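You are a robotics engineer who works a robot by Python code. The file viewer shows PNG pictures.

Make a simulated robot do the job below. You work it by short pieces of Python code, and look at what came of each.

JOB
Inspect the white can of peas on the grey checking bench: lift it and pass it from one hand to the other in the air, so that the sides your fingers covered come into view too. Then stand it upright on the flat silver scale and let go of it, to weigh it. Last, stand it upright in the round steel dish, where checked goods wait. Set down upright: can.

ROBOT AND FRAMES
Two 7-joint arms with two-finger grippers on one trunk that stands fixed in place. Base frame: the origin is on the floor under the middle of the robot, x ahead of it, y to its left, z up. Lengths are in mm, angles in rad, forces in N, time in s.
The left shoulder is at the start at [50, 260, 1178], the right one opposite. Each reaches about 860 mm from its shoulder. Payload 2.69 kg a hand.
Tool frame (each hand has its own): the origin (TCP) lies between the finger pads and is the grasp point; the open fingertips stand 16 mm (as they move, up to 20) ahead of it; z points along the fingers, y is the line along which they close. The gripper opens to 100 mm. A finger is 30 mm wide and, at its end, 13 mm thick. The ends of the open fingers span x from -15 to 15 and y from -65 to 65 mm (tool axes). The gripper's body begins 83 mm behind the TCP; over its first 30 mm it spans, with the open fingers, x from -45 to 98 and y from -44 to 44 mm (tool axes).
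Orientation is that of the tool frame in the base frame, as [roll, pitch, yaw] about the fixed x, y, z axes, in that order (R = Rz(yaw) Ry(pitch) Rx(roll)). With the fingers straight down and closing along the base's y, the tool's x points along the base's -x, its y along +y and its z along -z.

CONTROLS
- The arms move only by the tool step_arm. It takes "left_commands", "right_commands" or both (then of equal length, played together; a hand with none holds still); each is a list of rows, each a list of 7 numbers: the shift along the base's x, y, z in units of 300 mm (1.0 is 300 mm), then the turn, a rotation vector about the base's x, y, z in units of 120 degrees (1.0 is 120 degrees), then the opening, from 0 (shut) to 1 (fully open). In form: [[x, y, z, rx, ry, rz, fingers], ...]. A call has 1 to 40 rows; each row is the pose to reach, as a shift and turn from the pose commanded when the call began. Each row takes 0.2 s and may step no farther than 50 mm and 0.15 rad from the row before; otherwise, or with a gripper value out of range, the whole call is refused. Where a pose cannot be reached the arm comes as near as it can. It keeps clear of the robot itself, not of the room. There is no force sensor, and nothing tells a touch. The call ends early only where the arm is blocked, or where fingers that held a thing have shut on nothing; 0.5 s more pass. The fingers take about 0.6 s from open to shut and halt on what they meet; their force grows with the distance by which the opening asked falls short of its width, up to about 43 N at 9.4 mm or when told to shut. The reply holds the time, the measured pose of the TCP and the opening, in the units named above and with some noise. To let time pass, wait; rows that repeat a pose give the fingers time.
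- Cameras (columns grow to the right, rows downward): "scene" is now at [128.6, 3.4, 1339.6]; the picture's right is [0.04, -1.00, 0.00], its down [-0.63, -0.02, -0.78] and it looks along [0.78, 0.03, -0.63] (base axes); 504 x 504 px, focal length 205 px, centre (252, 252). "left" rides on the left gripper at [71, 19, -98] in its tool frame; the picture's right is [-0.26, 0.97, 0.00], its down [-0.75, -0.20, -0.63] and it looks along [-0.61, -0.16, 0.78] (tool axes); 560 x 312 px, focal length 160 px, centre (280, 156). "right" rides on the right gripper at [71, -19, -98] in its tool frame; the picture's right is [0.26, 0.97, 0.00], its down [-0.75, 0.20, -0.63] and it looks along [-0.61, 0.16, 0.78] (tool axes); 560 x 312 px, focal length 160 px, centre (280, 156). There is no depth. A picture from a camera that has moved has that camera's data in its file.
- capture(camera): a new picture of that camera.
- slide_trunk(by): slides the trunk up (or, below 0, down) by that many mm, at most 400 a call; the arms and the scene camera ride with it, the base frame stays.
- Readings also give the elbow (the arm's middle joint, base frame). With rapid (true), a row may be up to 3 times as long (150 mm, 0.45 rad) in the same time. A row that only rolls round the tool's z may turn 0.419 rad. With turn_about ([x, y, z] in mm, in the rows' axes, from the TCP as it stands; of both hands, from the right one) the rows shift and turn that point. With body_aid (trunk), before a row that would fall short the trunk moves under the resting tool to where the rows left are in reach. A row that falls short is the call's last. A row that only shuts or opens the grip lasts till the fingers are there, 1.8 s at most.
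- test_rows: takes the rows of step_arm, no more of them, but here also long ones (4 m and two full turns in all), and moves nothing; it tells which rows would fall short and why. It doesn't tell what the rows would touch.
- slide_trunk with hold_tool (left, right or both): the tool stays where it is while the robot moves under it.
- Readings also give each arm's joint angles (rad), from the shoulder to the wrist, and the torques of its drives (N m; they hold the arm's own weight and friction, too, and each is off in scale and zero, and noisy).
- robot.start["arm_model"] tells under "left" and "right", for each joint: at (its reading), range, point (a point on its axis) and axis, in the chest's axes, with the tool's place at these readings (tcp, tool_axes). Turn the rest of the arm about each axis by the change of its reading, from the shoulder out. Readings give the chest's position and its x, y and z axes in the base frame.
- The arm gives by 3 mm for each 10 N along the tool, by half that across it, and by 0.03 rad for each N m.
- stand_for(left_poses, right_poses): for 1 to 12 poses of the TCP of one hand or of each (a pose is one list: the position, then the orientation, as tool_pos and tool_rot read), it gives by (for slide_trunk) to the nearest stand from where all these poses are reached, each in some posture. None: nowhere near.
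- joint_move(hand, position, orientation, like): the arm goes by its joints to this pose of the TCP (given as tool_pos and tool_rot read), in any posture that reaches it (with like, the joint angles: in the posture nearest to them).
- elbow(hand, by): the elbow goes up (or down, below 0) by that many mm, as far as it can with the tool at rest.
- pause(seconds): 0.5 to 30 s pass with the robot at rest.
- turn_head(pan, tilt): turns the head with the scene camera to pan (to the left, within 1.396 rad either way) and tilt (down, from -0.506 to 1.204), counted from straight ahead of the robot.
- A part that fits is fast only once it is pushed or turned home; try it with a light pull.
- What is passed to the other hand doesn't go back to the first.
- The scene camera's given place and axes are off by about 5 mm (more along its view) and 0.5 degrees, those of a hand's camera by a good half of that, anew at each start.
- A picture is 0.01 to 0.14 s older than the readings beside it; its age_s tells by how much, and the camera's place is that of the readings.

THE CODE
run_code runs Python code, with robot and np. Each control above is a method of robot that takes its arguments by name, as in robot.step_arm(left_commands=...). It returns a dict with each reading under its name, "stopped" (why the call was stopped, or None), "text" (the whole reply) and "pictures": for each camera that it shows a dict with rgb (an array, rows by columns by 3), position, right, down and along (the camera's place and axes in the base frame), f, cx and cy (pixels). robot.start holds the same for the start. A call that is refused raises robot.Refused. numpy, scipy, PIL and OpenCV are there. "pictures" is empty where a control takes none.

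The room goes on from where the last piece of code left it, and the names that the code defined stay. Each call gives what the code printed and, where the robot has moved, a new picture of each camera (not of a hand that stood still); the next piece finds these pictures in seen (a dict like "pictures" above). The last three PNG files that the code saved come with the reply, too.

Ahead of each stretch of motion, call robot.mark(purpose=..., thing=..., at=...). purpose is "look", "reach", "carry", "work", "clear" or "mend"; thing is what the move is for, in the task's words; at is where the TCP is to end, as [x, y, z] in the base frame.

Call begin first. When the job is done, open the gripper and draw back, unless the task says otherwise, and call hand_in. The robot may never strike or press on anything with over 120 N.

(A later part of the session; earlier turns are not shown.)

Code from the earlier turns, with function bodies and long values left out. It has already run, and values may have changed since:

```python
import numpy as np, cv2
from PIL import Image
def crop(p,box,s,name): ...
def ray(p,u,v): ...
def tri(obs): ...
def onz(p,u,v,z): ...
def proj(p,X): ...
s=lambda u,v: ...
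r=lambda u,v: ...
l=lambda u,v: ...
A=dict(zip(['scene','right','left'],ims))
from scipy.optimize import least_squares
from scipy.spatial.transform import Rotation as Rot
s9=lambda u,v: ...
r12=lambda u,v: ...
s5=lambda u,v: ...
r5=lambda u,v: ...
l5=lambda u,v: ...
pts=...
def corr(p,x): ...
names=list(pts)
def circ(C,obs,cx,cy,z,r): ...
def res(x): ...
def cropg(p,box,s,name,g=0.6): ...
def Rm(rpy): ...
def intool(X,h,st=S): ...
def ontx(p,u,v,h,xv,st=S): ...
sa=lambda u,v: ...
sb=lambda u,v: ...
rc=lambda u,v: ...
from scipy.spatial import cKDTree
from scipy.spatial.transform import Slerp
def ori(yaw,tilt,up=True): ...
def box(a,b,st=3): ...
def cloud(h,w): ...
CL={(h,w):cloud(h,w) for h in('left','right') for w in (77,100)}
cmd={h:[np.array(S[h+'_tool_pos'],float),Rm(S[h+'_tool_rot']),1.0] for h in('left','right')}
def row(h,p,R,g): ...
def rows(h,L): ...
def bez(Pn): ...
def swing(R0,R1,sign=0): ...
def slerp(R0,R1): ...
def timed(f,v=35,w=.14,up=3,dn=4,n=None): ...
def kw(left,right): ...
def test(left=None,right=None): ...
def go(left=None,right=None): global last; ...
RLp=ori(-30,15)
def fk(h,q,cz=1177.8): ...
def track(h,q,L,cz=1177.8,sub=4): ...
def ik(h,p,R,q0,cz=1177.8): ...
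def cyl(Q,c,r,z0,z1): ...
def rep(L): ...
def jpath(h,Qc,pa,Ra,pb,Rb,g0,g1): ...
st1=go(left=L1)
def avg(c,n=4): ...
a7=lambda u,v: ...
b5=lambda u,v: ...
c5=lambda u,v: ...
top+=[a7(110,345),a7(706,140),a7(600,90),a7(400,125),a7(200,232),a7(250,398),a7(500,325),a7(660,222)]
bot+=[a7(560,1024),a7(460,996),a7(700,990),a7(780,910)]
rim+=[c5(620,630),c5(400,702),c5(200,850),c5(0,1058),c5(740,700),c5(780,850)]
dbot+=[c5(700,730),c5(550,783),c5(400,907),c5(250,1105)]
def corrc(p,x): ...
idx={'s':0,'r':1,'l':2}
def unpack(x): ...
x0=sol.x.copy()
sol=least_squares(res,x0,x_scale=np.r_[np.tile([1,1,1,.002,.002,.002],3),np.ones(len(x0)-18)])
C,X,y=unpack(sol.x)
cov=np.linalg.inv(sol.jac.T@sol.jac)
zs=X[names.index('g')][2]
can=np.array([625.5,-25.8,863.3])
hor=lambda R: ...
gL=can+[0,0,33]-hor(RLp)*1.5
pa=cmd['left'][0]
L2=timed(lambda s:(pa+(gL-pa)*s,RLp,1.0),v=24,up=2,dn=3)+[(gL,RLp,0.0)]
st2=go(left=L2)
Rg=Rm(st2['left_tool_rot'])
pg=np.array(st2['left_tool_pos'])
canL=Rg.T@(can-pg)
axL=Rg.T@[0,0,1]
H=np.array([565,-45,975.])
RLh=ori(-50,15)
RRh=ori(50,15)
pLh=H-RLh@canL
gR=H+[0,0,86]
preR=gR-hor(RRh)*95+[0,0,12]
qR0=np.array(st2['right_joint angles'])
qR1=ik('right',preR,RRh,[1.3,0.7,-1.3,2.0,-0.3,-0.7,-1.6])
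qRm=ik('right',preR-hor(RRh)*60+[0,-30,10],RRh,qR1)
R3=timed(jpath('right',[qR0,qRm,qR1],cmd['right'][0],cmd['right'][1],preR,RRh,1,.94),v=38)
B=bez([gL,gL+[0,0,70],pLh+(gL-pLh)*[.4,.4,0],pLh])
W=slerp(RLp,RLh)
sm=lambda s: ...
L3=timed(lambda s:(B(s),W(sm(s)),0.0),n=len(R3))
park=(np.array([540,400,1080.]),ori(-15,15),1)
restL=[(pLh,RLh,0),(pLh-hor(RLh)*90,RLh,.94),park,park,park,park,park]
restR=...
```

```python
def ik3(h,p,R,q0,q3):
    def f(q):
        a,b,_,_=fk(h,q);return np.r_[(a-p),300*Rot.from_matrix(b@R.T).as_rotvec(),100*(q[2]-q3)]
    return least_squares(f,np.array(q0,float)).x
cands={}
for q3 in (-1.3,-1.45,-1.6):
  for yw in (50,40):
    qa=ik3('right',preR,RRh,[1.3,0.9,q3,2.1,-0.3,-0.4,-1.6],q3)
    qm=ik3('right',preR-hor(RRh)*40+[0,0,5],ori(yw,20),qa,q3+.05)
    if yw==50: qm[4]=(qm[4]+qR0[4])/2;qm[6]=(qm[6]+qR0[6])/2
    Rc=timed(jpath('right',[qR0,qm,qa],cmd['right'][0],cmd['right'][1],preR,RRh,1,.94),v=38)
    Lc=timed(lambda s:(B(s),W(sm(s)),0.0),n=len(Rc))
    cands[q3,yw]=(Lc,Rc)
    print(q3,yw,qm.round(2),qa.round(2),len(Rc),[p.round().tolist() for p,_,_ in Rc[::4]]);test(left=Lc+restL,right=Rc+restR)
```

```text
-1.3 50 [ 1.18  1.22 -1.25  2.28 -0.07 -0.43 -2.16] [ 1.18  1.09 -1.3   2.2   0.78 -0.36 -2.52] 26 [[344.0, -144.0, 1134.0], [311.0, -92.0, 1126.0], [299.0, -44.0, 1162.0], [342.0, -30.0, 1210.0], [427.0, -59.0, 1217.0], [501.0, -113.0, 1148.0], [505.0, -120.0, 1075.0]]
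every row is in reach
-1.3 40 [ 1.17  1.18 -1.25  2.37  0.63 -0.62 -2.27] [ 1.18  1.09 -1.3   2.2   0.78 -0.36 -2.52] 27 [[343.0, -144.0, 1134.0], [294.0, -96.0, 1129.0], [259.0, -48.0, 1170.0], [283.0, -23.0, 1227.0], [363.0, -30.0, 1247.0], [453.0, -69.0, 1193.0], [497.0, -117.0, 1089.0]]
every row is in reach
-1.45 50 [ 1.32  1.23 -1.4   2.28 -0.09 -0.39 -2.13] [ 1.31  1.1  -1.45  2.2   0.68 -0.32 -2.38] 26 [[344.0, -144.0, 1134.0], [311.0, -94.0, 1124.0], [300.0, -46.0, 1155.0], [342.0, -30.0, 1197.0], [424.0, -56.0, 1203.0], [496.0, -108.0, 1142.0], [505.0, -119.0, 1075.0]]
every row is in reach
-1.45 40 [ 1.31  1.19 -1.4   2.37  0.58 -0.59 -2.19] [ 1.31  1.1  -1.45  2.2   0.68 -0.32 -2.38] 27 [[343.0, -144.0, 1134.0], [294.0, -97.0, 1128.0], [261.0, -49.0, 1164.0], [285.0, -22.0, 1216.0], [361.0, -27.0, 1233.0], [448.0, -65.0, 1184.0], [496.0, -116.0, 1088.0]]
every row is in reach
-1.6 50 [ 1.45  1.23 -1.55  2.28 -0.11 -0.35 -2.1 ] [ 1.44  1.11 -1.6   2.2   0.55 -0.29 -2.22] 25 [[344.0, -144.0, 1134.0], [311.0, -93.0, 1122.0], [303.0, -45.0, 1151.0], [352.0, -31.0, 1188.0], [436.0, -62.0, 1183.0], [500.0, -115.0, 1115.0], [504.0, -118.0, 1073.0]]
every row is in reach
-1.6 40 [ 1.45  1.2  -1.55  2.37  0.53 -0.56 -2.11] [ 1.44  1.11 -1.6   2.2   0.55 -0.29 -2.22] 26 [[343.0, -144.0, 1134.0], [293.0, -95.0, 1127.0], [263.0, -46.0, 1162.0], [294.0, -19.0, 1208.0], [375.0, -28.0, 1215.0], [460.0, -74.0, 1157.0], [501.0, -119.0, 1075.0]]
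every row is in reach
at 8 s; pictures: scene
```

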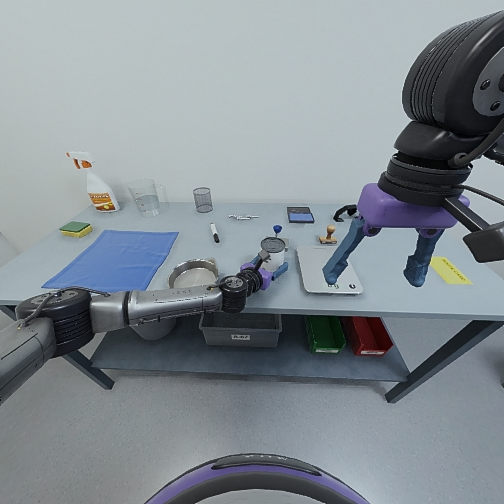

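```python
def dirpath(R0,R1,zm):
    Bz=bez([R0[:,2],zm,R1[:,2]]);ss=np.linspace(0,1,201);Rs=[R0]
    for s in ss[1:]:
        z=Bz(s);z/=np.linalg.norm(z);a=np.cross(Rs[-1][:,2],z);n=np.linalg.norm(a)
        Rs.append(Rot.from_rotvec(a/n*np.arcsin(n)).as_matrix()@Rs[-1])
    tw=Rot.from_matrix(Rs[-1].T@R1).as_rotvec()[2]
    sl=Slerp(ss,Rot.from_matrix([R@Rot.from_rotvec([0,0,tw*s]).as_matrix() for R,s in zip(Rs,ss)]))
    return lambda s:sl(min(1,max(0,s))).as_matrix()
pr0,Rr0,_=cmd['right']
for ym,tm in [(50,45),(65,30),(75,20),(85,15),(80,5),(95,10)]:
    D=dirpath(Rr0,RRh,ori(ym,tm)[:,2]);Bp=bez([pr0,preR-hor(RRh)*45+[-30,0,35],preR])
    Rc=timed(lambda s:(Bp(s),D(s),1-.06*min(1,2*s)),v=38)
    Lc=timed(lambda s:(B(s),W(sm(s)),0.0),n=len(Rc));cands[ym,tm]=(Lc,Rc)
    o=track('right',qR0,Rc)
    mL=min(cKDTree(CL['left',77]@Rl.T+pl).query(CL['right',100]@R.T+p)[0].min() for (pl,Rl,_),(p,R,g) in zip(Lc,Rc))
    print(ym,tm,len(Rc),round(mL),[q[4:6].round(2).tolist() for q,e in o[::3]],o[-1][0].round(2));test(left=Lc+restL,right=Rc+restR)
```

```text
50 45 23 53 [[-1.22, 1.92], [-1.33, 1.78], [-1.47, 1.58], [-1.61, 1.34], [-1.76, 1.09], [-1.92, 0.84], [-2.09, 0.62], [-2.19, 0.51]] [ 0.86  1.01 -0.93  2.2  -2.19  0.5   0.34]
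right hand would fall short: row 28, 29, 30 (row 28: joint 5 at its end (1 is at the shoulder); short by 246.0 mm and 0.175 rad; the last pose is in reach with the trunk moved by -50.0 mm; with body_aid the robot looks for a place from which the rows are in reach)
65 30 22 53 [[-1.22, 1.92], [-1.31, 1.74], [-1.42, 1.47], [-1.52, 1.16], [-1.63, 0.86], [-1.81, 0.63], [-2.07, 0.52], [-2.18, 0.51]] [ 0.84  1.   -0.9   2.2  -2.18  0.51  0.32]
right hand would fall short: row 27, 28, 29 (row 27: joint 5 at its end (1 is at the shoulder); short by 246.0 mm and 0.175 rad; the last pose is in reach with the trunk moved by -50.0 mm; with body_aid the robot looks for a place from which the rows are in reach)
75 20 22 53 [[-1.21, 1.92], [-1.29, 1.73], [-1.35, 1.43], [-1.39, 1.09], [-1.45, 0.78], [-1.61, 0.54], [-2.01, 0.46], [-2.19, 0.51]] [ 0.85  1.01 -0.92  2.2  -2.19  0.51  0.33]
right hand would fall short: row 27, 28, 29 (row 27: joint 5 at its end (1 is at the shoulder); short by 246.0 mm and 0.175 rad; the last pose is in reach with the trunk moved by -50.0 mm; with body_aid the robot looks for a place from which the rows are in reach)
85 15 22 53 [[-1.21, 1.92], [-1.26, 1.73], [-1.28, 1.43], [-1.26, 1.1], [-1.26, 0.78], [-1.4, 0.51], [-1.96, 0.41], [-2.21, 0.48]] [ 0.89  1.03 -0.97  2.2  -2.21  0.48  0.37]
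right hand would fall short: row 27, 28, 29 (row 27: joint 5 at its end (1 is at the shoulder); short by 246.0 mm and 0.175 rad; the last pose is in reach with the trunk moved by -50.0 mm; with body_aid the robot looks for a place from which the rows are in reach)
80 5 22 53 [[-1.21, 1.92], [-1.27, 1.71], [-1.3, 1.39], [-1.29, 1.0], [-1.26, 0.66], [-1.39, 0.41], [-1.99, 0.39], [-2.2, 0.49]] [ 0.88  1.02 -0.96  2.2  -2.2   0.49  0.36]
right hand would fall short: row 27, 28, 29 (row 27: joint 5 at its end (1 is at the shoulder); short by 246.0 mm and 0.175 rad; the last pose is in reach with the trunk moved by -50.0 mm; with body_aid the robot looks for a place from which the rows are in reach)
95 10 22 53 [[-1.21, 1.92], [-1.23, 1.73], [-1.2, 1.45], [-1.13, 1.14], [-1.08, 0.83], [-1.2, 0.52], [-1.91, 0.35], [-2.23, 0.45]] [ 0.95  1.04 -1.04  2.2  -2.23  0.45  0.42]
right hand would fall short: row 27, 28, 29 (row 27: joint 5 at its end (1 is at the shoulder); short by 246.0 mm and 0.175 rad; the last pose is in reach with the trunk moved by -50.0 mm; with body_aid the robot looks for a place from which the rows are in reach)
at 8 s; pictures: scene
```

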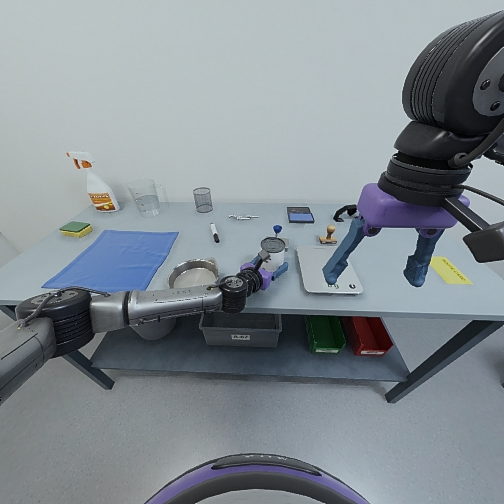

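```python
for tr in (15,20,25):
    RRt=ori(50,tr)
    D=swing(Rr0,RRt);Bp=bez([pr0,preR-hor(RRt)*45+[-30,0,25],preR])
    Rc=timed(lambda s:(Bp(s),D(s),1-.06*min(1,2*s)),v=38)
    Lc=timed(lambda s:(B(s),W(sm(s)),0.0),n=len(Rc));cands[tr]=(Lc,Rc)
    for yd in (40,50,60,70):
        restR=[(gR,RRt,.94),(gR,RRt,0),([640,-203,965],ori(30,tr),0),([640,-203,1020],ori(30,tr),0),([556,207,1020],ori(yd,tr),0),([556,207,952],ori(yd,tr),0),(np.array([556,207,1010])-hor(ori(yd,tr))*90,ori(yd,tr),1)]
        o=track('right',qR0,Rc);o=track('right',o[-1][0],[(np.array(a,float),b,c) for a,b,c in restR],sub=20)
        print(tr,yd,len(Rc),[q[4:6].round(2).tolist() for q,e in o]);test(left=Lc+restL,right=Rc+restR)
    for hr in (86,88):
        T=cKDTree(CL['left',77]@RLh.T+pLh);Q=CL['right',94]@RRt.T+H+[0,0,hr]
        print('clear',hr,[T.query(Q-hor(RRt)*k+[0,0,k*.12])[0].min().round(1) for k in (0,10,20,35,50,70)])
```

```text
15 40 23 [[-2.31, 0.57], [-2.31, 0.57], [-2.55, 0.38], [-2.46, 0.48], [-3.17, 0.85], [-3.29, 0.7], [-3.23, 0.99]]
right hand would fall short: row 28, 29, 30 (row 28: joint 5 at its end (1 is at the shoulder); short by 202.0 mm and 0.087 rad; the last pose is in reach with the trunk moved by -50.0 mm; with body_aid the robot looks for a place from which the rows are in reach)
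15 50 23 [[-2.31, 0.57], [-2.31, 0.57], [-2.55, 0.38], [-2.46, 0.48], [-2.88, 0.7], [-2.98, 0.56], [-2.93, 0.81]]
right hand would fall short: row 28, 29, 30 (row 28: joint 5 at its end (1 is at the shoulder); short by 15.0 mm and 0.017 rad; the last pose is in reach with the trunk moved by -50.0 mm; with body_aid the robot looks for a place from which the rows are in reach)
15 60 23 [[-2.31, 0.57], [-2.31, 0.57], [-2.55, 0.38], [-2.46, 0.48], [-2.52, 0.54], [-2.57, 0.4], [-2.57, 0.61]]
every row is in reach
15 70 23 [[-2.31, 0.57], [-2.31, 0.57], [-2.55, 0.38], [-2.46, 0.48], [-1.94, 0.34], [-1.79, 0.2], [-2.02, 0.37]]
every row is in reach
clear 86 [np.float64(11.1), np.float64(8.3), np.float64(7.7), np.float64(10.4), np.float64(16.9), np.float64(30.2)]
clear 88 [np.float64(11.9), np.float64(10.2), np.float64(9.6), np.float64(12.1), np.float64(18.6), np.float64(31.6)]
20 40 22 [[-2.24, 0.66], [-2.24, 0.66], [-2.48, 0.46], [-2.38, 0.56], [-3.04, 0.93], [-3.16, 0.8], [-3.11, 1.09]]
right hand would fall short: row 27, 28, 29 (row 27: joint 5 at its end (1 is at the shoulder); short by 162.0 mm and 0.07 rad; another posture of the arm reaches the last pose; with body_aid the robot looks for a place from which the rows are in reach)
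20 50 22 [[-2.24, 0.66], [-2.24, 0.66], [-2.48, 0.46], [-2.38, 0.56], [-2.79, 0.78], [-2.89, 0.64], [-2.85, 0.9]]
right hand would fall short: row 28, 29 (row 28: joint 5 at its end (1 is at the shoulder); short by 9.0 mm and 0.0 rad; another posture of the arm reaches the last pose; with body_aid the robot looks for a place from which the rows are in reach)
20 60 22 [[-2.24, 0.66], [-2.24, 0.66], [-2.48, 0.46], [-2.38, 0.56], [-2.45, 0.62], [-2.51, 0.49], [-2.52, 0.69]]
every row is in reach
20 70 22 [[-2.24, 0.66], [-2.24, 0.66], [-2.48, 0.46], [-2.38, 0.56], [-1.96, 0.48], [-1.91, 0.37], [-2.02, 0.5]]
every row is in reach
clear 86 [np.float64(11.0), np.float64(7.7), np.float64(7.2), np.float64(10.0), np.float64(16.6), np.float64(30.3)]
clear 88 [np.float64(12.0), np.float64(9.5), np.float64(9.0), np.float64(11.7), np.float64(18.2), np.float64(31.7)]
25 40 22 [[-2.17, 0.75], [-2.17, 0.75], [-2.39, 0.54], [-2.29, 0.64], [-2.91, 1.0], [-3.02, 0.87], [-2.99, 1.16]]
every row is in reach
25 50 22 [[-2.17, 0.75], [-2.17, 0.75], [-2.39, 0.54], [-2.29, 0.64], [-2.68, 0.84], [-2.78, 0.72], [-2.75, 0.96]]
every row is in reach
25 60 22 [[-2.17, 0.75], [-2.17, 0.75], [-2.39, 0.54], [-2.29, 0.64], [-2.37, 0.69], [-2.44, 0.57], [-2.44, 0.76]]
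every row is in reach
25 70 22 [[-2.17, 0.75], [-2.17, 0.75], [-2.39, 0.54], [-2.29, 0.64], [-1.96, 0.59], [-1.95, 0.49], [-2.0, 0.62]]
every row is in reach
clear 86 [np.float64(10.7), np.float64(6.9), np.float64(7.1), np.float64(9.9), np.float64(16.6), np.float64(30.5)]
clear 88 [np.float64(11.9), np.float64(8.7), np.float64(8.9), np.float64(11.6), np.float64(18.0), np.float64(32.0)]
at 8 s; pictures: scene
```

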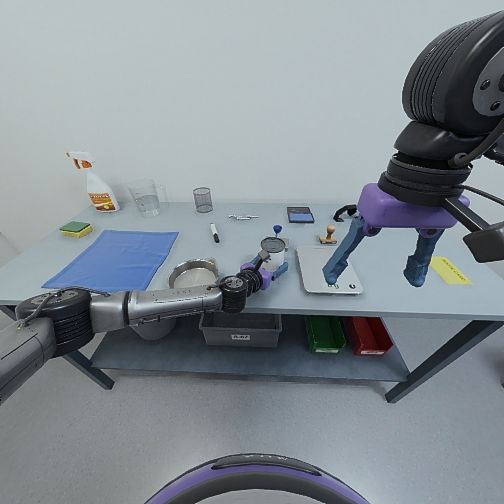

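```python
RRh=ori(50,20);gR=H+[0,0,86];preR=gR-RRh[:,2]*85
D=swing(Rr0,RRh);Bp=bez([pr0,preR-RRh[:,2]*40+[-25,0,5],preR])
R3=timed(lambda s:(Bp(s),D(s),1-.06*min(1,4*s)),v=38)
L3=timed(lambda s:(B(s),W(sm(s)),0.0),n=14);L3+=[L3[-1]]*(len(R3)-len(L3))
mL=min(cKDTree(CL['left',77]@Rl.T+pl).query(CL['right',100]@R.T+p)[0].min() for (pl,Rl,_),(p,R,g) in zip(L3,R3))
mc=min(cyl(CL['right',100]@R.T+p,H,37,863,1082) for p,R,g in R3)
restR=[(gR,RRh,.94),(gR,RRh,0),([640,-203,965],ori(30,20),0),([640,-203,1020],ori(30,20),0),([556,207,1020],ori(60,20),0),([556,207,952],ori(60,20),0),([511,129,1010],ori(60,20),1)]
tx=robot.test_rows(**kw(L3+restL,R3+restR))['text'];print(len(R3),mL,mc,tx)
if tx.startswith('every') and mL>30 and mc>25:
    robot.mark(purpose='carry',thing='white can of peas',at=[float(v) for v in pLh])
    st3=go(left=L3,right=R3)
    A['left4']=avg('left');A['right4']=avg('right');A['scene4']=avg('scene')
    crop(A['left4'],(100,0,460,312),3,'a.png');crop(A['right4'],(130,0,410,240),4,'b.png');crop(A['scene4'],(200,160,400,310),6,'c.png')
```

```text
22 32.67148467283416 46.36065606615643 every row is in reach
stopped: None
t: 13.0
left_tool_pos: [565.3, -42.7, 1009.6]
left_tool_rot: [-3.139, -1.302, -0.874]
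left_grip_width: 74.9
left_joint angles: [1.381, 0.525, -1.684, 1.819, 0.072, -0.449, -1.759]
left_joint torques: [18.61, -0.63, 11.55, 1.93, -0.98, 0.27, -0.03]
left_elbow: [340.7, 405.7, 1118.6]
right_tool_pos: [516.5, -105.4, 1089.5]
right_tool_rot: [3.133, -1.222, 0.882]
right_grip_width: 96.3
right_joint angles: [1.169, 0.997, -1.164, 2.157, -2.128, 0.565, 0.429]
right_joint torques: [11.69, 3.32, 7.59, 1.12, -0.23, -1.21, -0.11]
right_elbow: [232.0, -525.7, 1112.6]
left joints allow a turn about the tool's z of: [2.618, -4.014]
right joints allow a turn about the tool's z of: [3.316, -4.363]
trunk travel left (down, up): [-236.0, 87.0]
chest position: [0.5, 1.3, 1177.4]
chest axes: [[1.0, 0.0, -0.0005], [0.0, 1.0, 0.0], [0.0005, 0.0, 1.0]]
head pan, tilt: [0.038, 0.675]
at 13 s; pictures: scene, right, left, a.png, b.png, c.png
```

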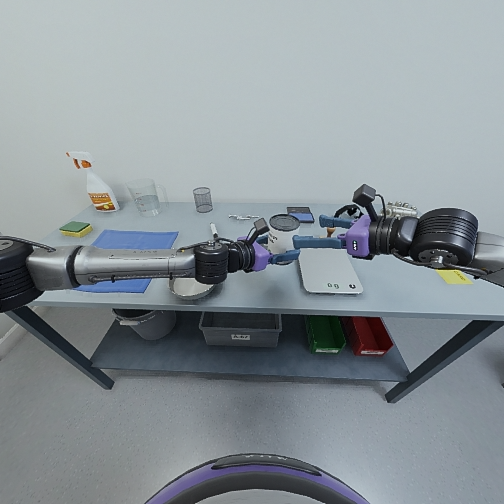

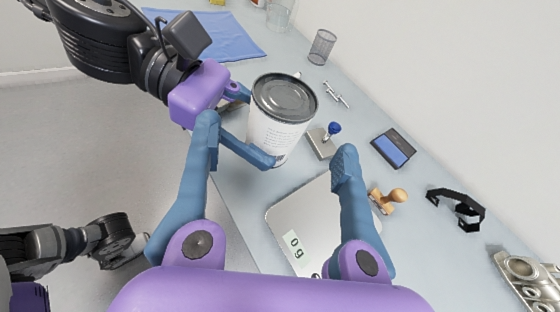

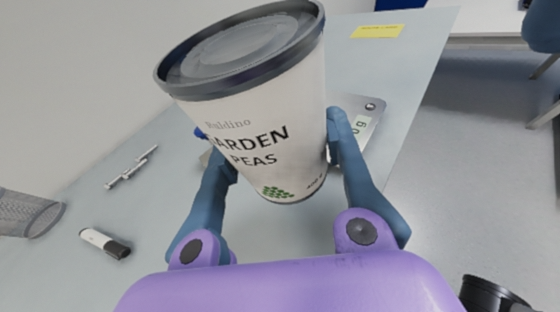

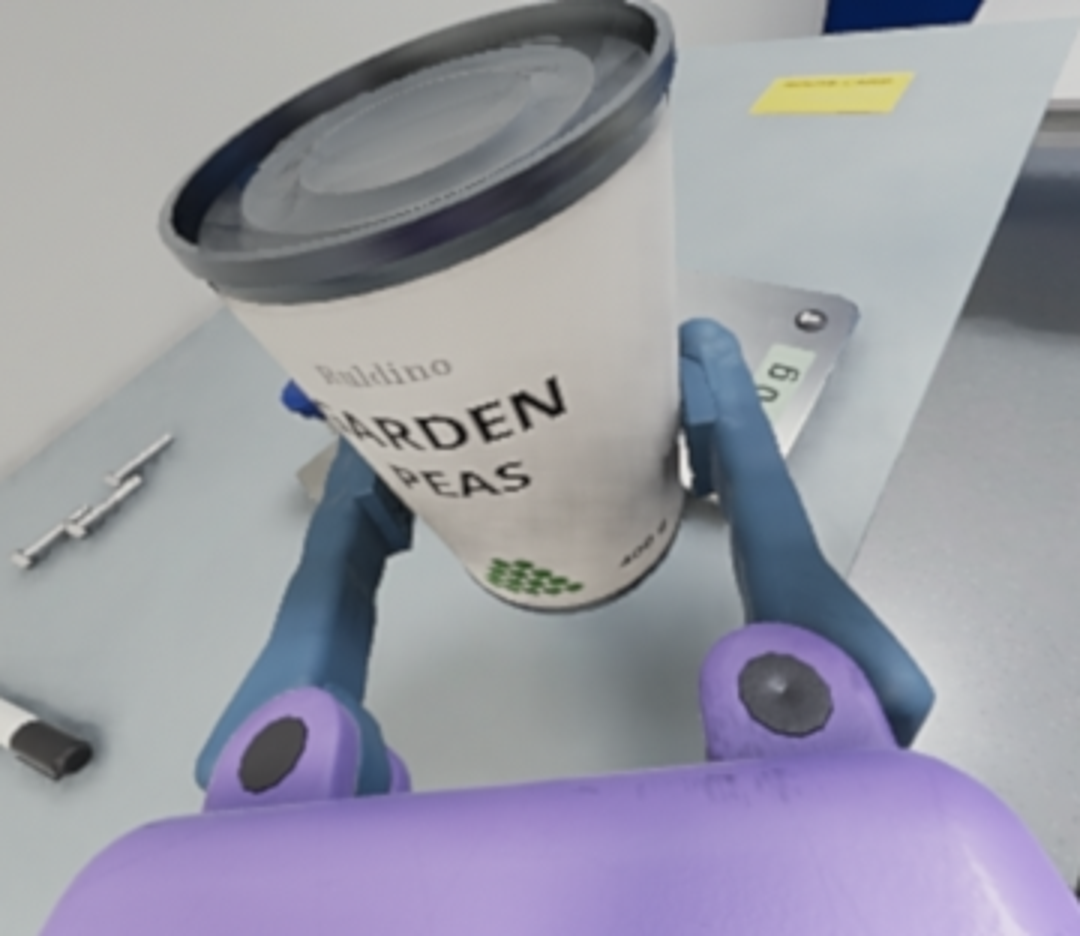

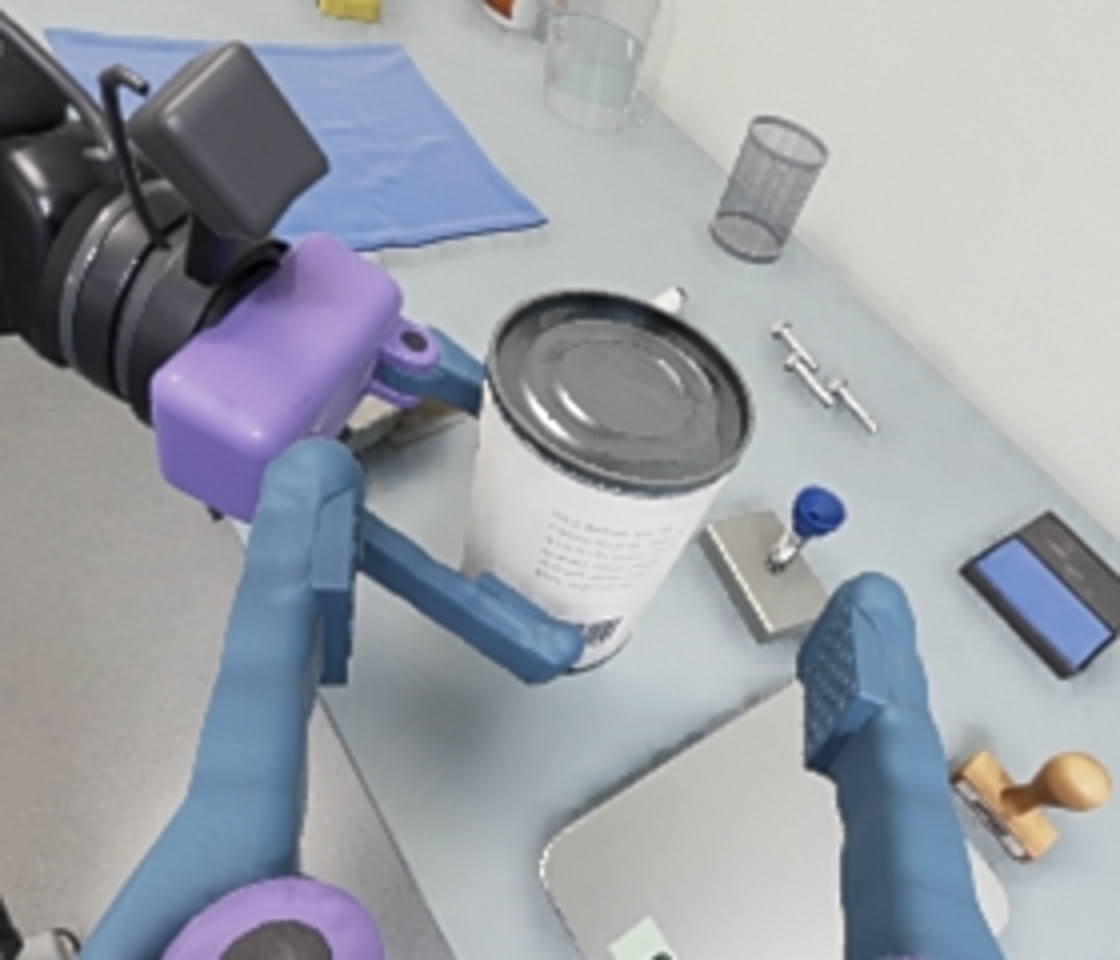

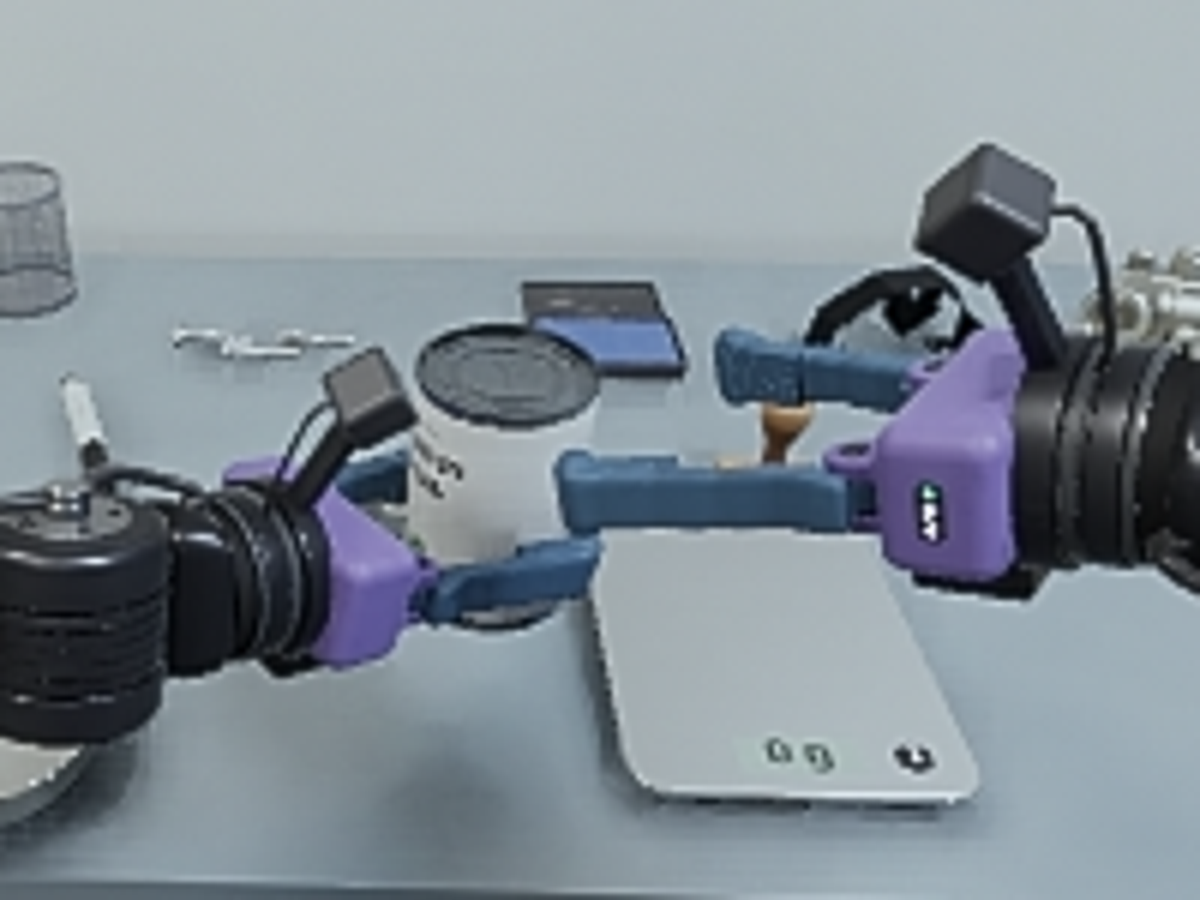

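```python
C,X,y=unpack(sol.x)
Rl=Rm(st3['left_tool_rot']);pl=np.array(st3['left_tool_pos'])
cb=pl+Rl@canL;ax=Rl@axL;print(cb,ax,cb+ax*106.7)
def ring(c,ax,r,n=1440):
    u=np.cross(ax,[0,1,0]);u/=np.linalg.norm(u);v=np.cross(ax,u);th=np.linspace(0,2*np.pi,n)
    return c+r*(np.outer(np.cos(th),u)+np.outer(np.sin(th),v))
def cres(obs,X):
    out=[]
    for c,u,v in obs:
        Q=proj(C[c],X);d=np.linalg.norm(Q-[u,v],axis=1);i=d[:-1].argmin()
        t=Q[i+1]-Q[i];t/=np.linalg.norm(t);e=np.array([u,v])-Q[i];out.append(t[0]*e[1]-t[1]*e[0])
    return out
r4=lambda u,v:('right4',130+u/4,v/4);l4=lambda u,v:('left4',100+u/3,v/3)
tp=[r4(485,365),r4(580,290),r4(755,415),r4(700,328),r4(510,312),r4(650,488),r4(540,445),r4(730,468),l4(160,220),l4(300,92),l4(480,17),l4(673,35),l4(260,260),l4(450,206),l4(620,100)]
bt=[r4(600,665),r4(628,640),l4(555,613),l4(490,594),l4(640,580),l4(678,530)]
def f(x):
    a=np.array([x[3],x[4],1]);a/=np.linalg.norm(a)
    return np.r_[cres(tp,ring(x[:3]+a*x[5],a,x[6])),cres(bt,ring(x[:3],a,x[6])),(x[5]-106.7)/2,(x[6]-36.4)/1]
so=least_squares(f,np.r_[cb,0,0,106.7,36.4],x_scale=[1,1,1,.01,.01,1,1]);print(so.x,so.fun.round(1))
print('lug',ontx(C['right4'],130+415/4,341/4,'left',12.5,st3))
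im=cv2.resize(A['right4']['rgb'][0:240,130:410],None,fx=4,fy=4,interpolation=cv2.INTER_CUBIC)
for Xs,col in((ring(cb+ax*106.7,ax,36.4,100),(255,0,0)),(ring(cb,ax,36.4,100),(255,0,0)),((CL['left',77]@Rl.T+pl)[::3],(0,255,0))):
    for u,v in proj(C['right4'],Xs): cv2.circle(im,(int((u-130)*4),int(v*4)),1,col,-1)
Image.fromarray(im).save('a.png')
```

```text
[565.388 -44.152 975.082] [ 0.006 -0.01   1.   ] [ 566.061  -45.259 1081.774]
[567.451 -45.812 974.232   0.012  -0.008 107.595  37.74 ] [-0.1  0.4  0.7  1.4 -0.4 -0.4 -0.7 -0.3 -0.6  0.1 -0.2  0.7 -0.1  0.7 -0.7 -0.   0.2  0.6  0.3 -0.2 -0.   0.4  1.3]
lug [ 12.5 -32.2 -74.3]
at 13 s; pictures: a.png
```

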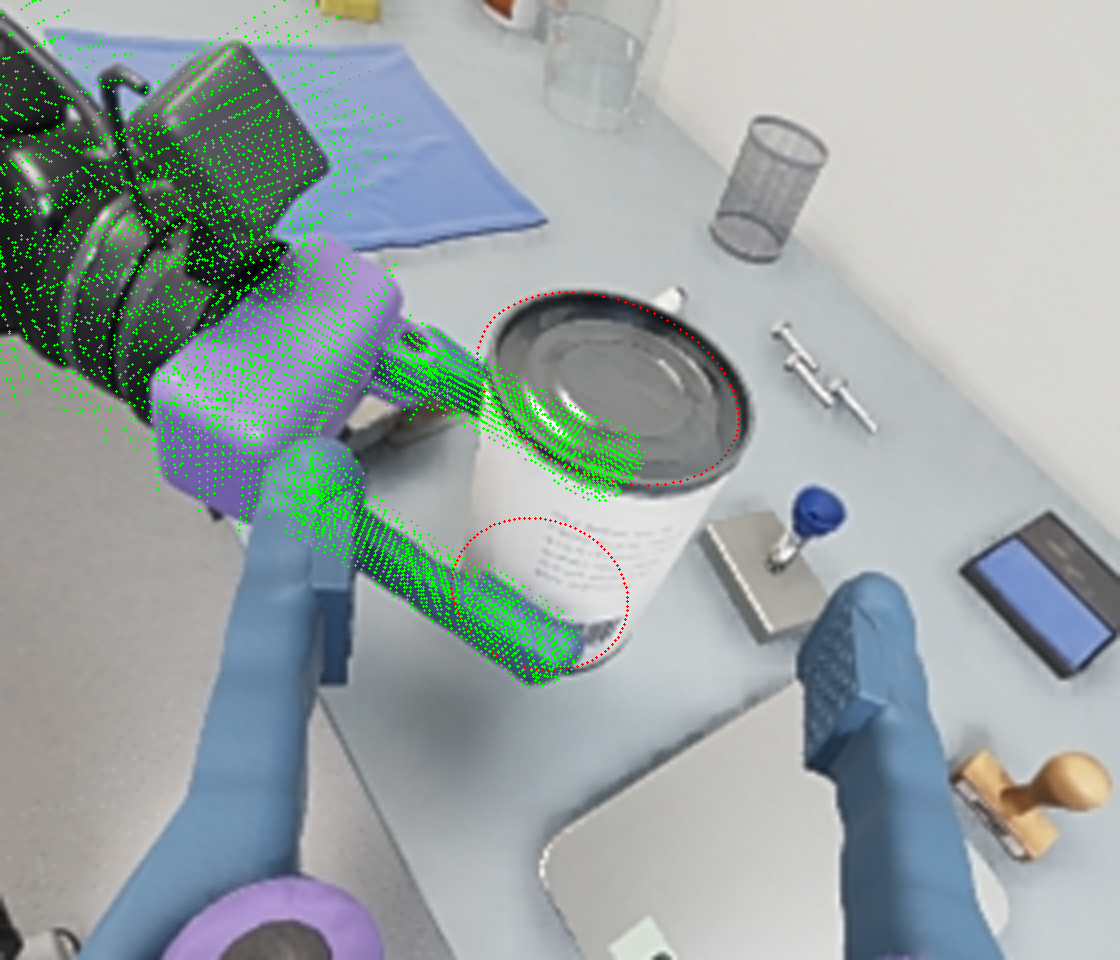

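```python
a=np.array([so.x[3],so.x[4],1]);canb=so.x[:3].copy();canax=a/np.linalg.norm(a)
gR=canb+canax*86.5-[1.5,0.4,0]
pa=cmd['right'][0]
R4=timed(lambda s:(pa+(gR-pa)*s,RRh,.94),v=22,up=2,dn=3)+[(gR,RRh,0.0)]
T=cKDTree(CL['left',77]@Rl.T+pl);Q=cloud('right',96.5)@RRh.T
print(gR,[T.query(Q+p)[0].min().round(1) for p,_,_ in R4])
tx=robot.test_rows(**kw(None,R4))['text'];print(tx)
if tx.startswith('every'):
    robot.mark(purpose='reach',thing='white can of peas',at=[float(v) for v in gR])
    st4=go(right=R4)
    A['left5']=avg('left');A['right5']=avg('right');A['scene5']=avg('scene')
    crop(A['left5'],(100,0,460,312),3,'a.png');crop(A['right5'],(100,0,460,312),3,'b.png');crop(A['scene5'],(200,160,400,310),6,'c.png')
```

```text
[ 567.01   -46.935 1060.722] [np.float64(30.0), np.float64(21.8), np.float64(19.7), np.float64(14.2), np.float64(9.2), np.float64(9.9), np.float64(10.5), np.float64(10.5)]
every row is in reach
stopped: None
t: 15.7
left_tool_pos: [565.6, -42.9, 1009.3]
left_tool_rot: [3.138, -1.302, -0.87]
left_grip_width: 74.9
left_joint angles: [1.384, 0.524, -1.686, 1.817, 0.075, -0.449, -1.759]
left_joint torques: [19.13, -0.54, 12.07, 2.75, -1.0, 0.51, -0.1]
left_elbow: [340.7, 405.7, 1118.6]
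right_tool_pos: [568.8, -47.9, 1060.4]
right_tool_rot: [3.14, -1.221, 0.871]
right_grip_width: 77.4
right_joint angles: [1.154, 0.74, -1.203, 1.934, -2.262, 0.578, 0.452]
right_joint torques: [14.26, 3.81, 7.98, 1.23, -0.34, -0.9, -0.09]
right_elbow: [286.1, -468.5, 1081.0]
right joints allow a turn about the tool's z of: [3.316, -4.363]
trunk travel left (down, up): [-236.0, 87.0]
chest position: [0.2, -0.3, 1176.8]
chest axes: [[1.0, 0.0, -0.0004], [0.0, 1.0, 0.0], [0.0004, 0.0, 1.0]]
head pan, tilt: [0.038, 0.675]
at 16 s; pictures: scene, right, a.png, b.png, c.png
```

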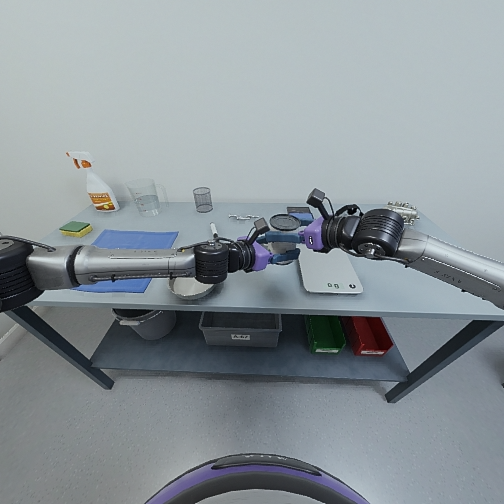

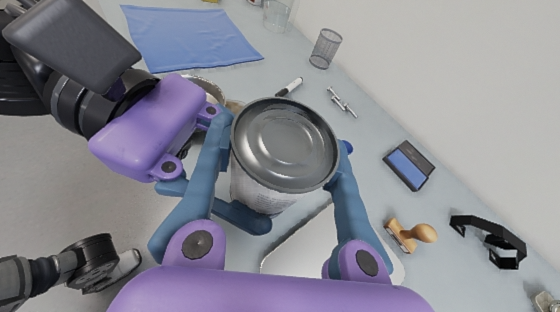

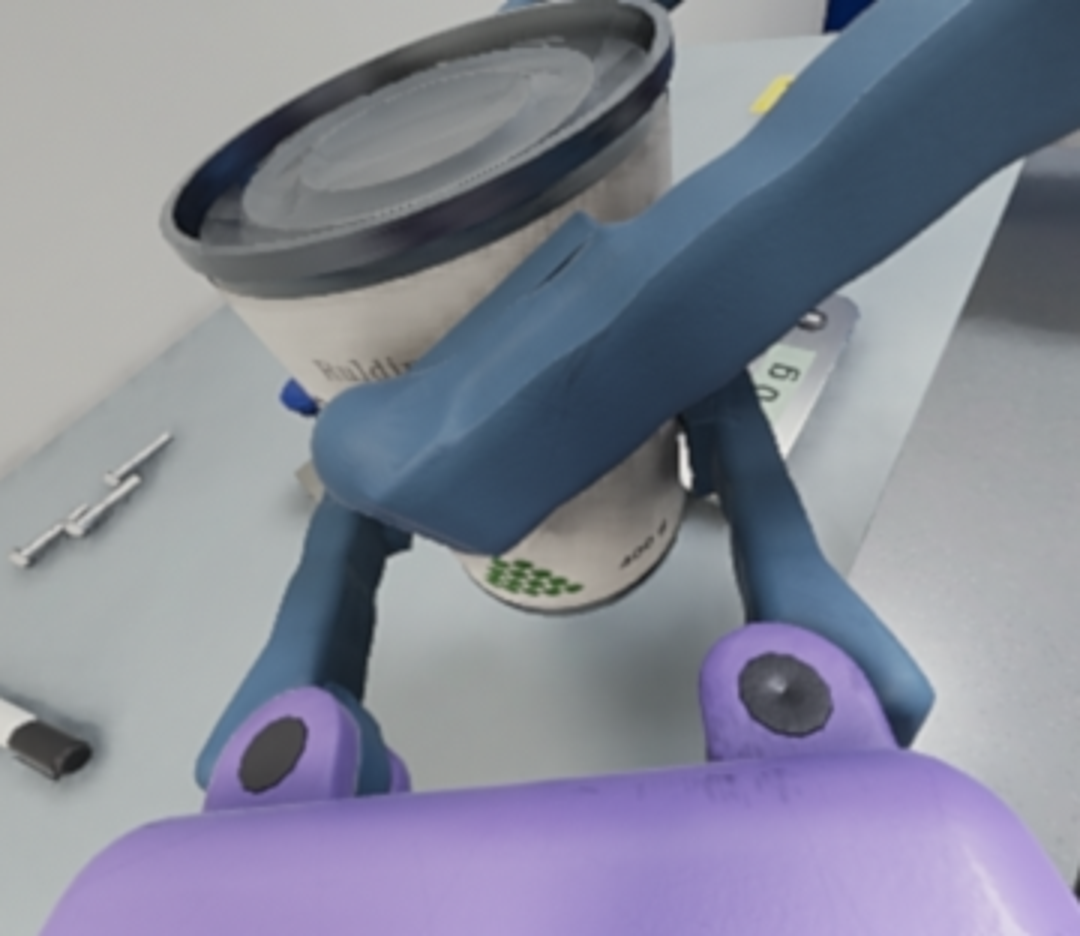

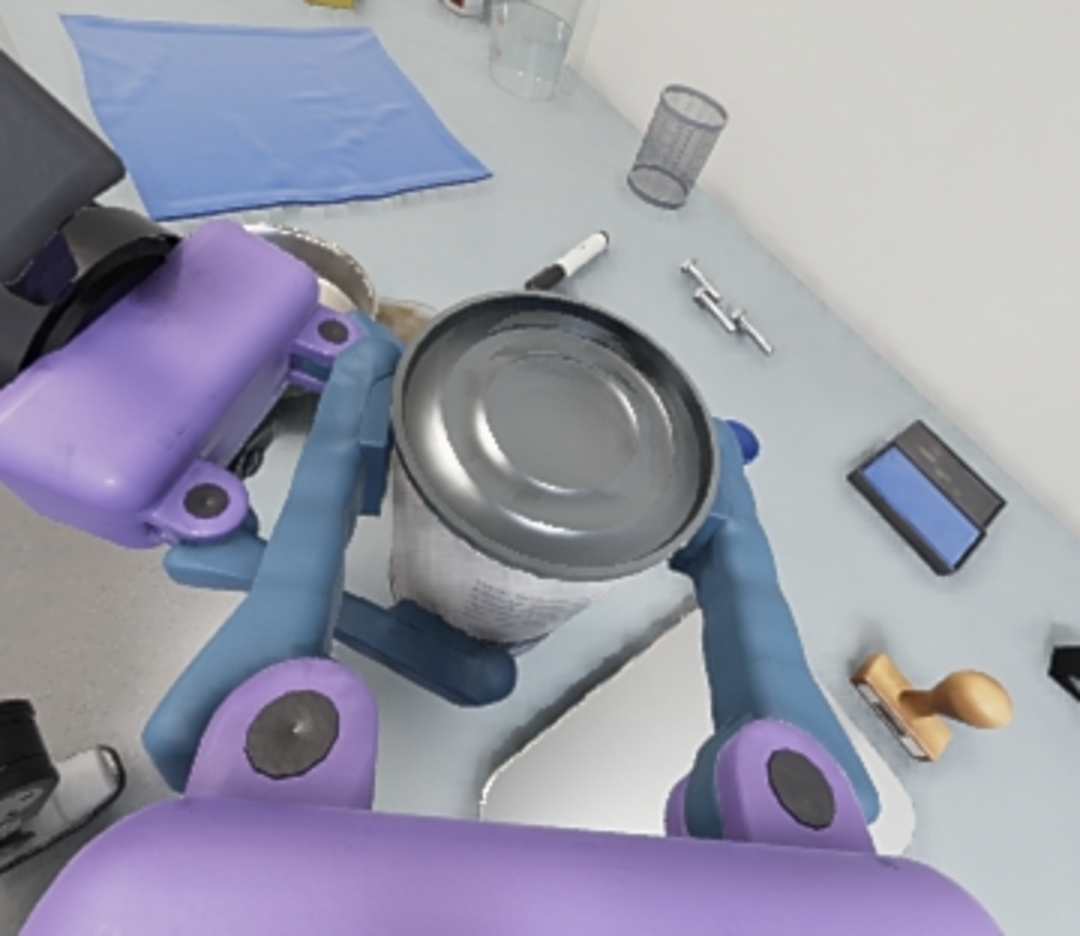

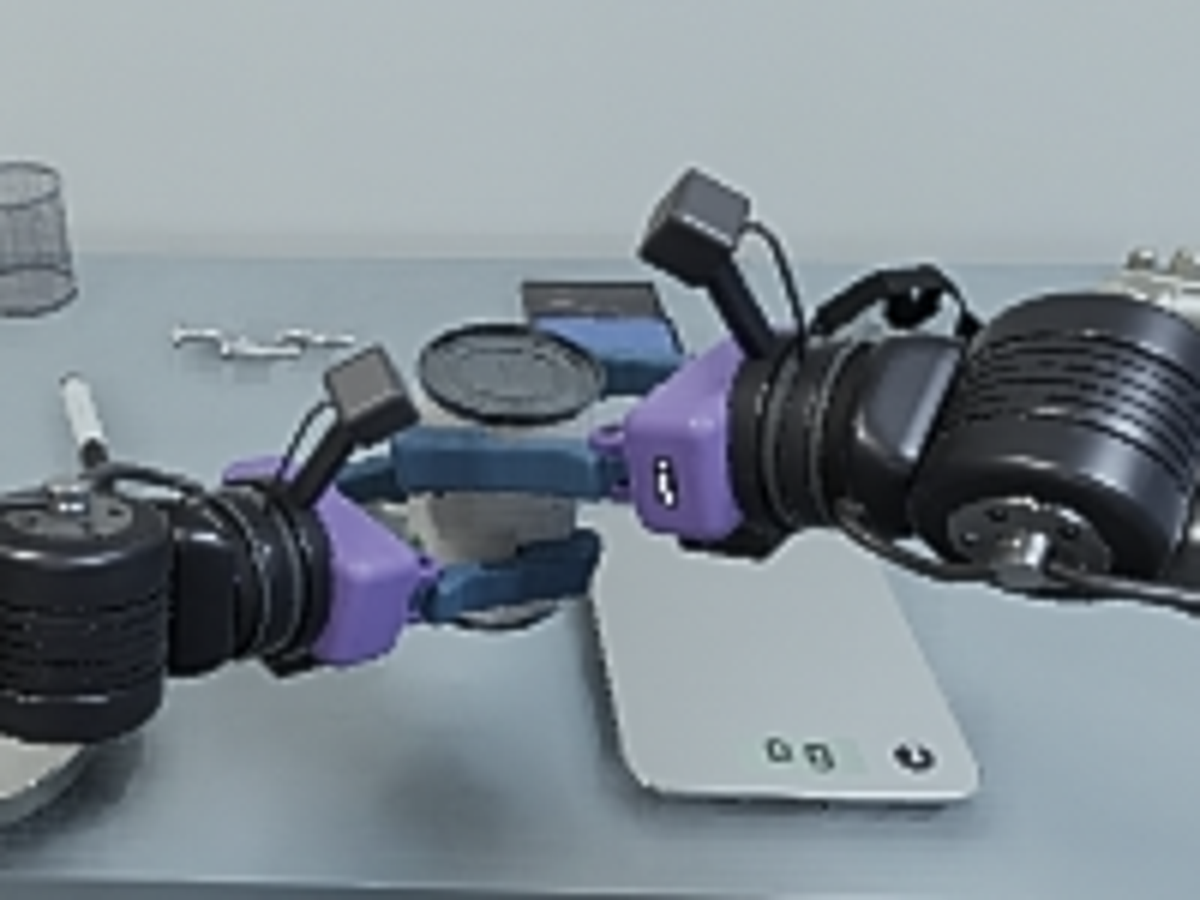

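```python
C,X,y=unpack(sol.x)
r3=lambda u,v:('right5',100+u/3,v/3)
tp5=[r3(391,400),r3(520,290),r3(719,460),r3(590,579),r3(430,322),r3(650,340),r3(680,548),r3(450,520)]
so5=least_squares(lambda x:cres(tp5,ring(x,canax,37.5)),canb+canax*107)
cR=intool(so5.x-canax*21,'right',st4);print(so5.x,cR,so5.fun.round(1))
pa=cmd['left'][0];back=pa-hor(RLh)*110+[0,0,6]
Bb=bez([pa,pa-hor(RLh)*60,back])
L5=[(pa,RLh,1.0)]+timed(lambda s:(Bb(s),RLh,1.0),v=28,up=2,dn=2)
T=cKDTree(CL['right',77]@Rm(st4['right_tool_rot']).T+st4['right_tool_pos']);Q=CL['left',100]@RLh.T
print([T.query(Q+p)[0].min().round(1) for p,_,_ in L5])
tx=robot.test_rows(**kw(L5,None))['text'];print(tx)
if tx.startswith('every') and abs(cR[1])<2.5 and abs(cR[2])<7:
    robot.mark(purpose='clear',thing='white can of peas',at=[float(v) for v in back])
    st5=go(left=L5)
    A['left6']=avg('left');A['right6']=avg('right');A['scene6']=avg('scene')
    crop(A['left6'],(180,0,400,170),5,'a.png');crop(A['right6'],(100,0,460,312),3,'b.png');crop(A['scene6'],(200,160,400,310),6,'c.png')
```

```text
[ 568.966  -49.361 1081.725] [-0.05  0.76 -1.09] [ 0.1  0.7 -0.2  0.6  0.1 -0.7  0.1 -0.8]
[np.float64(20.2), np.float64(25.9), np.float64(32.0), np.float64(37.6), np.float64(48.7), np.float64(62.3), np.float64(67.4)]
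every row is in reach
stopped: None
t: 18.2
left_tool_pos: [494.0, 40.3, 1015.4]
left_tool_rot: [-3.121, -1.308, -0.892]
left_grip_width: 100.0
left_joint angles: [1.346, 0.852, -1.688, 2.164, -0.003, -0.475, -1.761]
left_joint torques: [13.95, 0.47, 8.08, 2.02, -0.51, 0.23, -0.05]
left_elbow: [278.4, 494.1, 1120.5]
right_tool_pos: [569.0, -47.4, 1058.8]
right_tool_rot: [3.139, -1.221, 0.872]
right_grip_width: 77.4
right_joint angles: [1.152, 0.74, -1.203, 1.932, -2.262, 0.576, 0.45]
right_joint torques: [16.34, 1.89, 10.34, 2.41, -0.56, -1.88, -0.04]
right_elbow: [286.1, -469.6, 1077.2]
left joints allow a turn about the tool's z of: [2.443, -5.236]
trunk travel left (down, up): [-236.0, 87.0]
chest position: [0.2, -0.3, 1176.8]
chest axes: [[1.0, 0.0, -0.0004], [0.0, 1.0, 0.0], [0.0004, 0.0, 1.0]]
head pan, tilt: [0.038, 0.675]
at 18 s; pictures: scene, left, a.png, b.png, c.png
```

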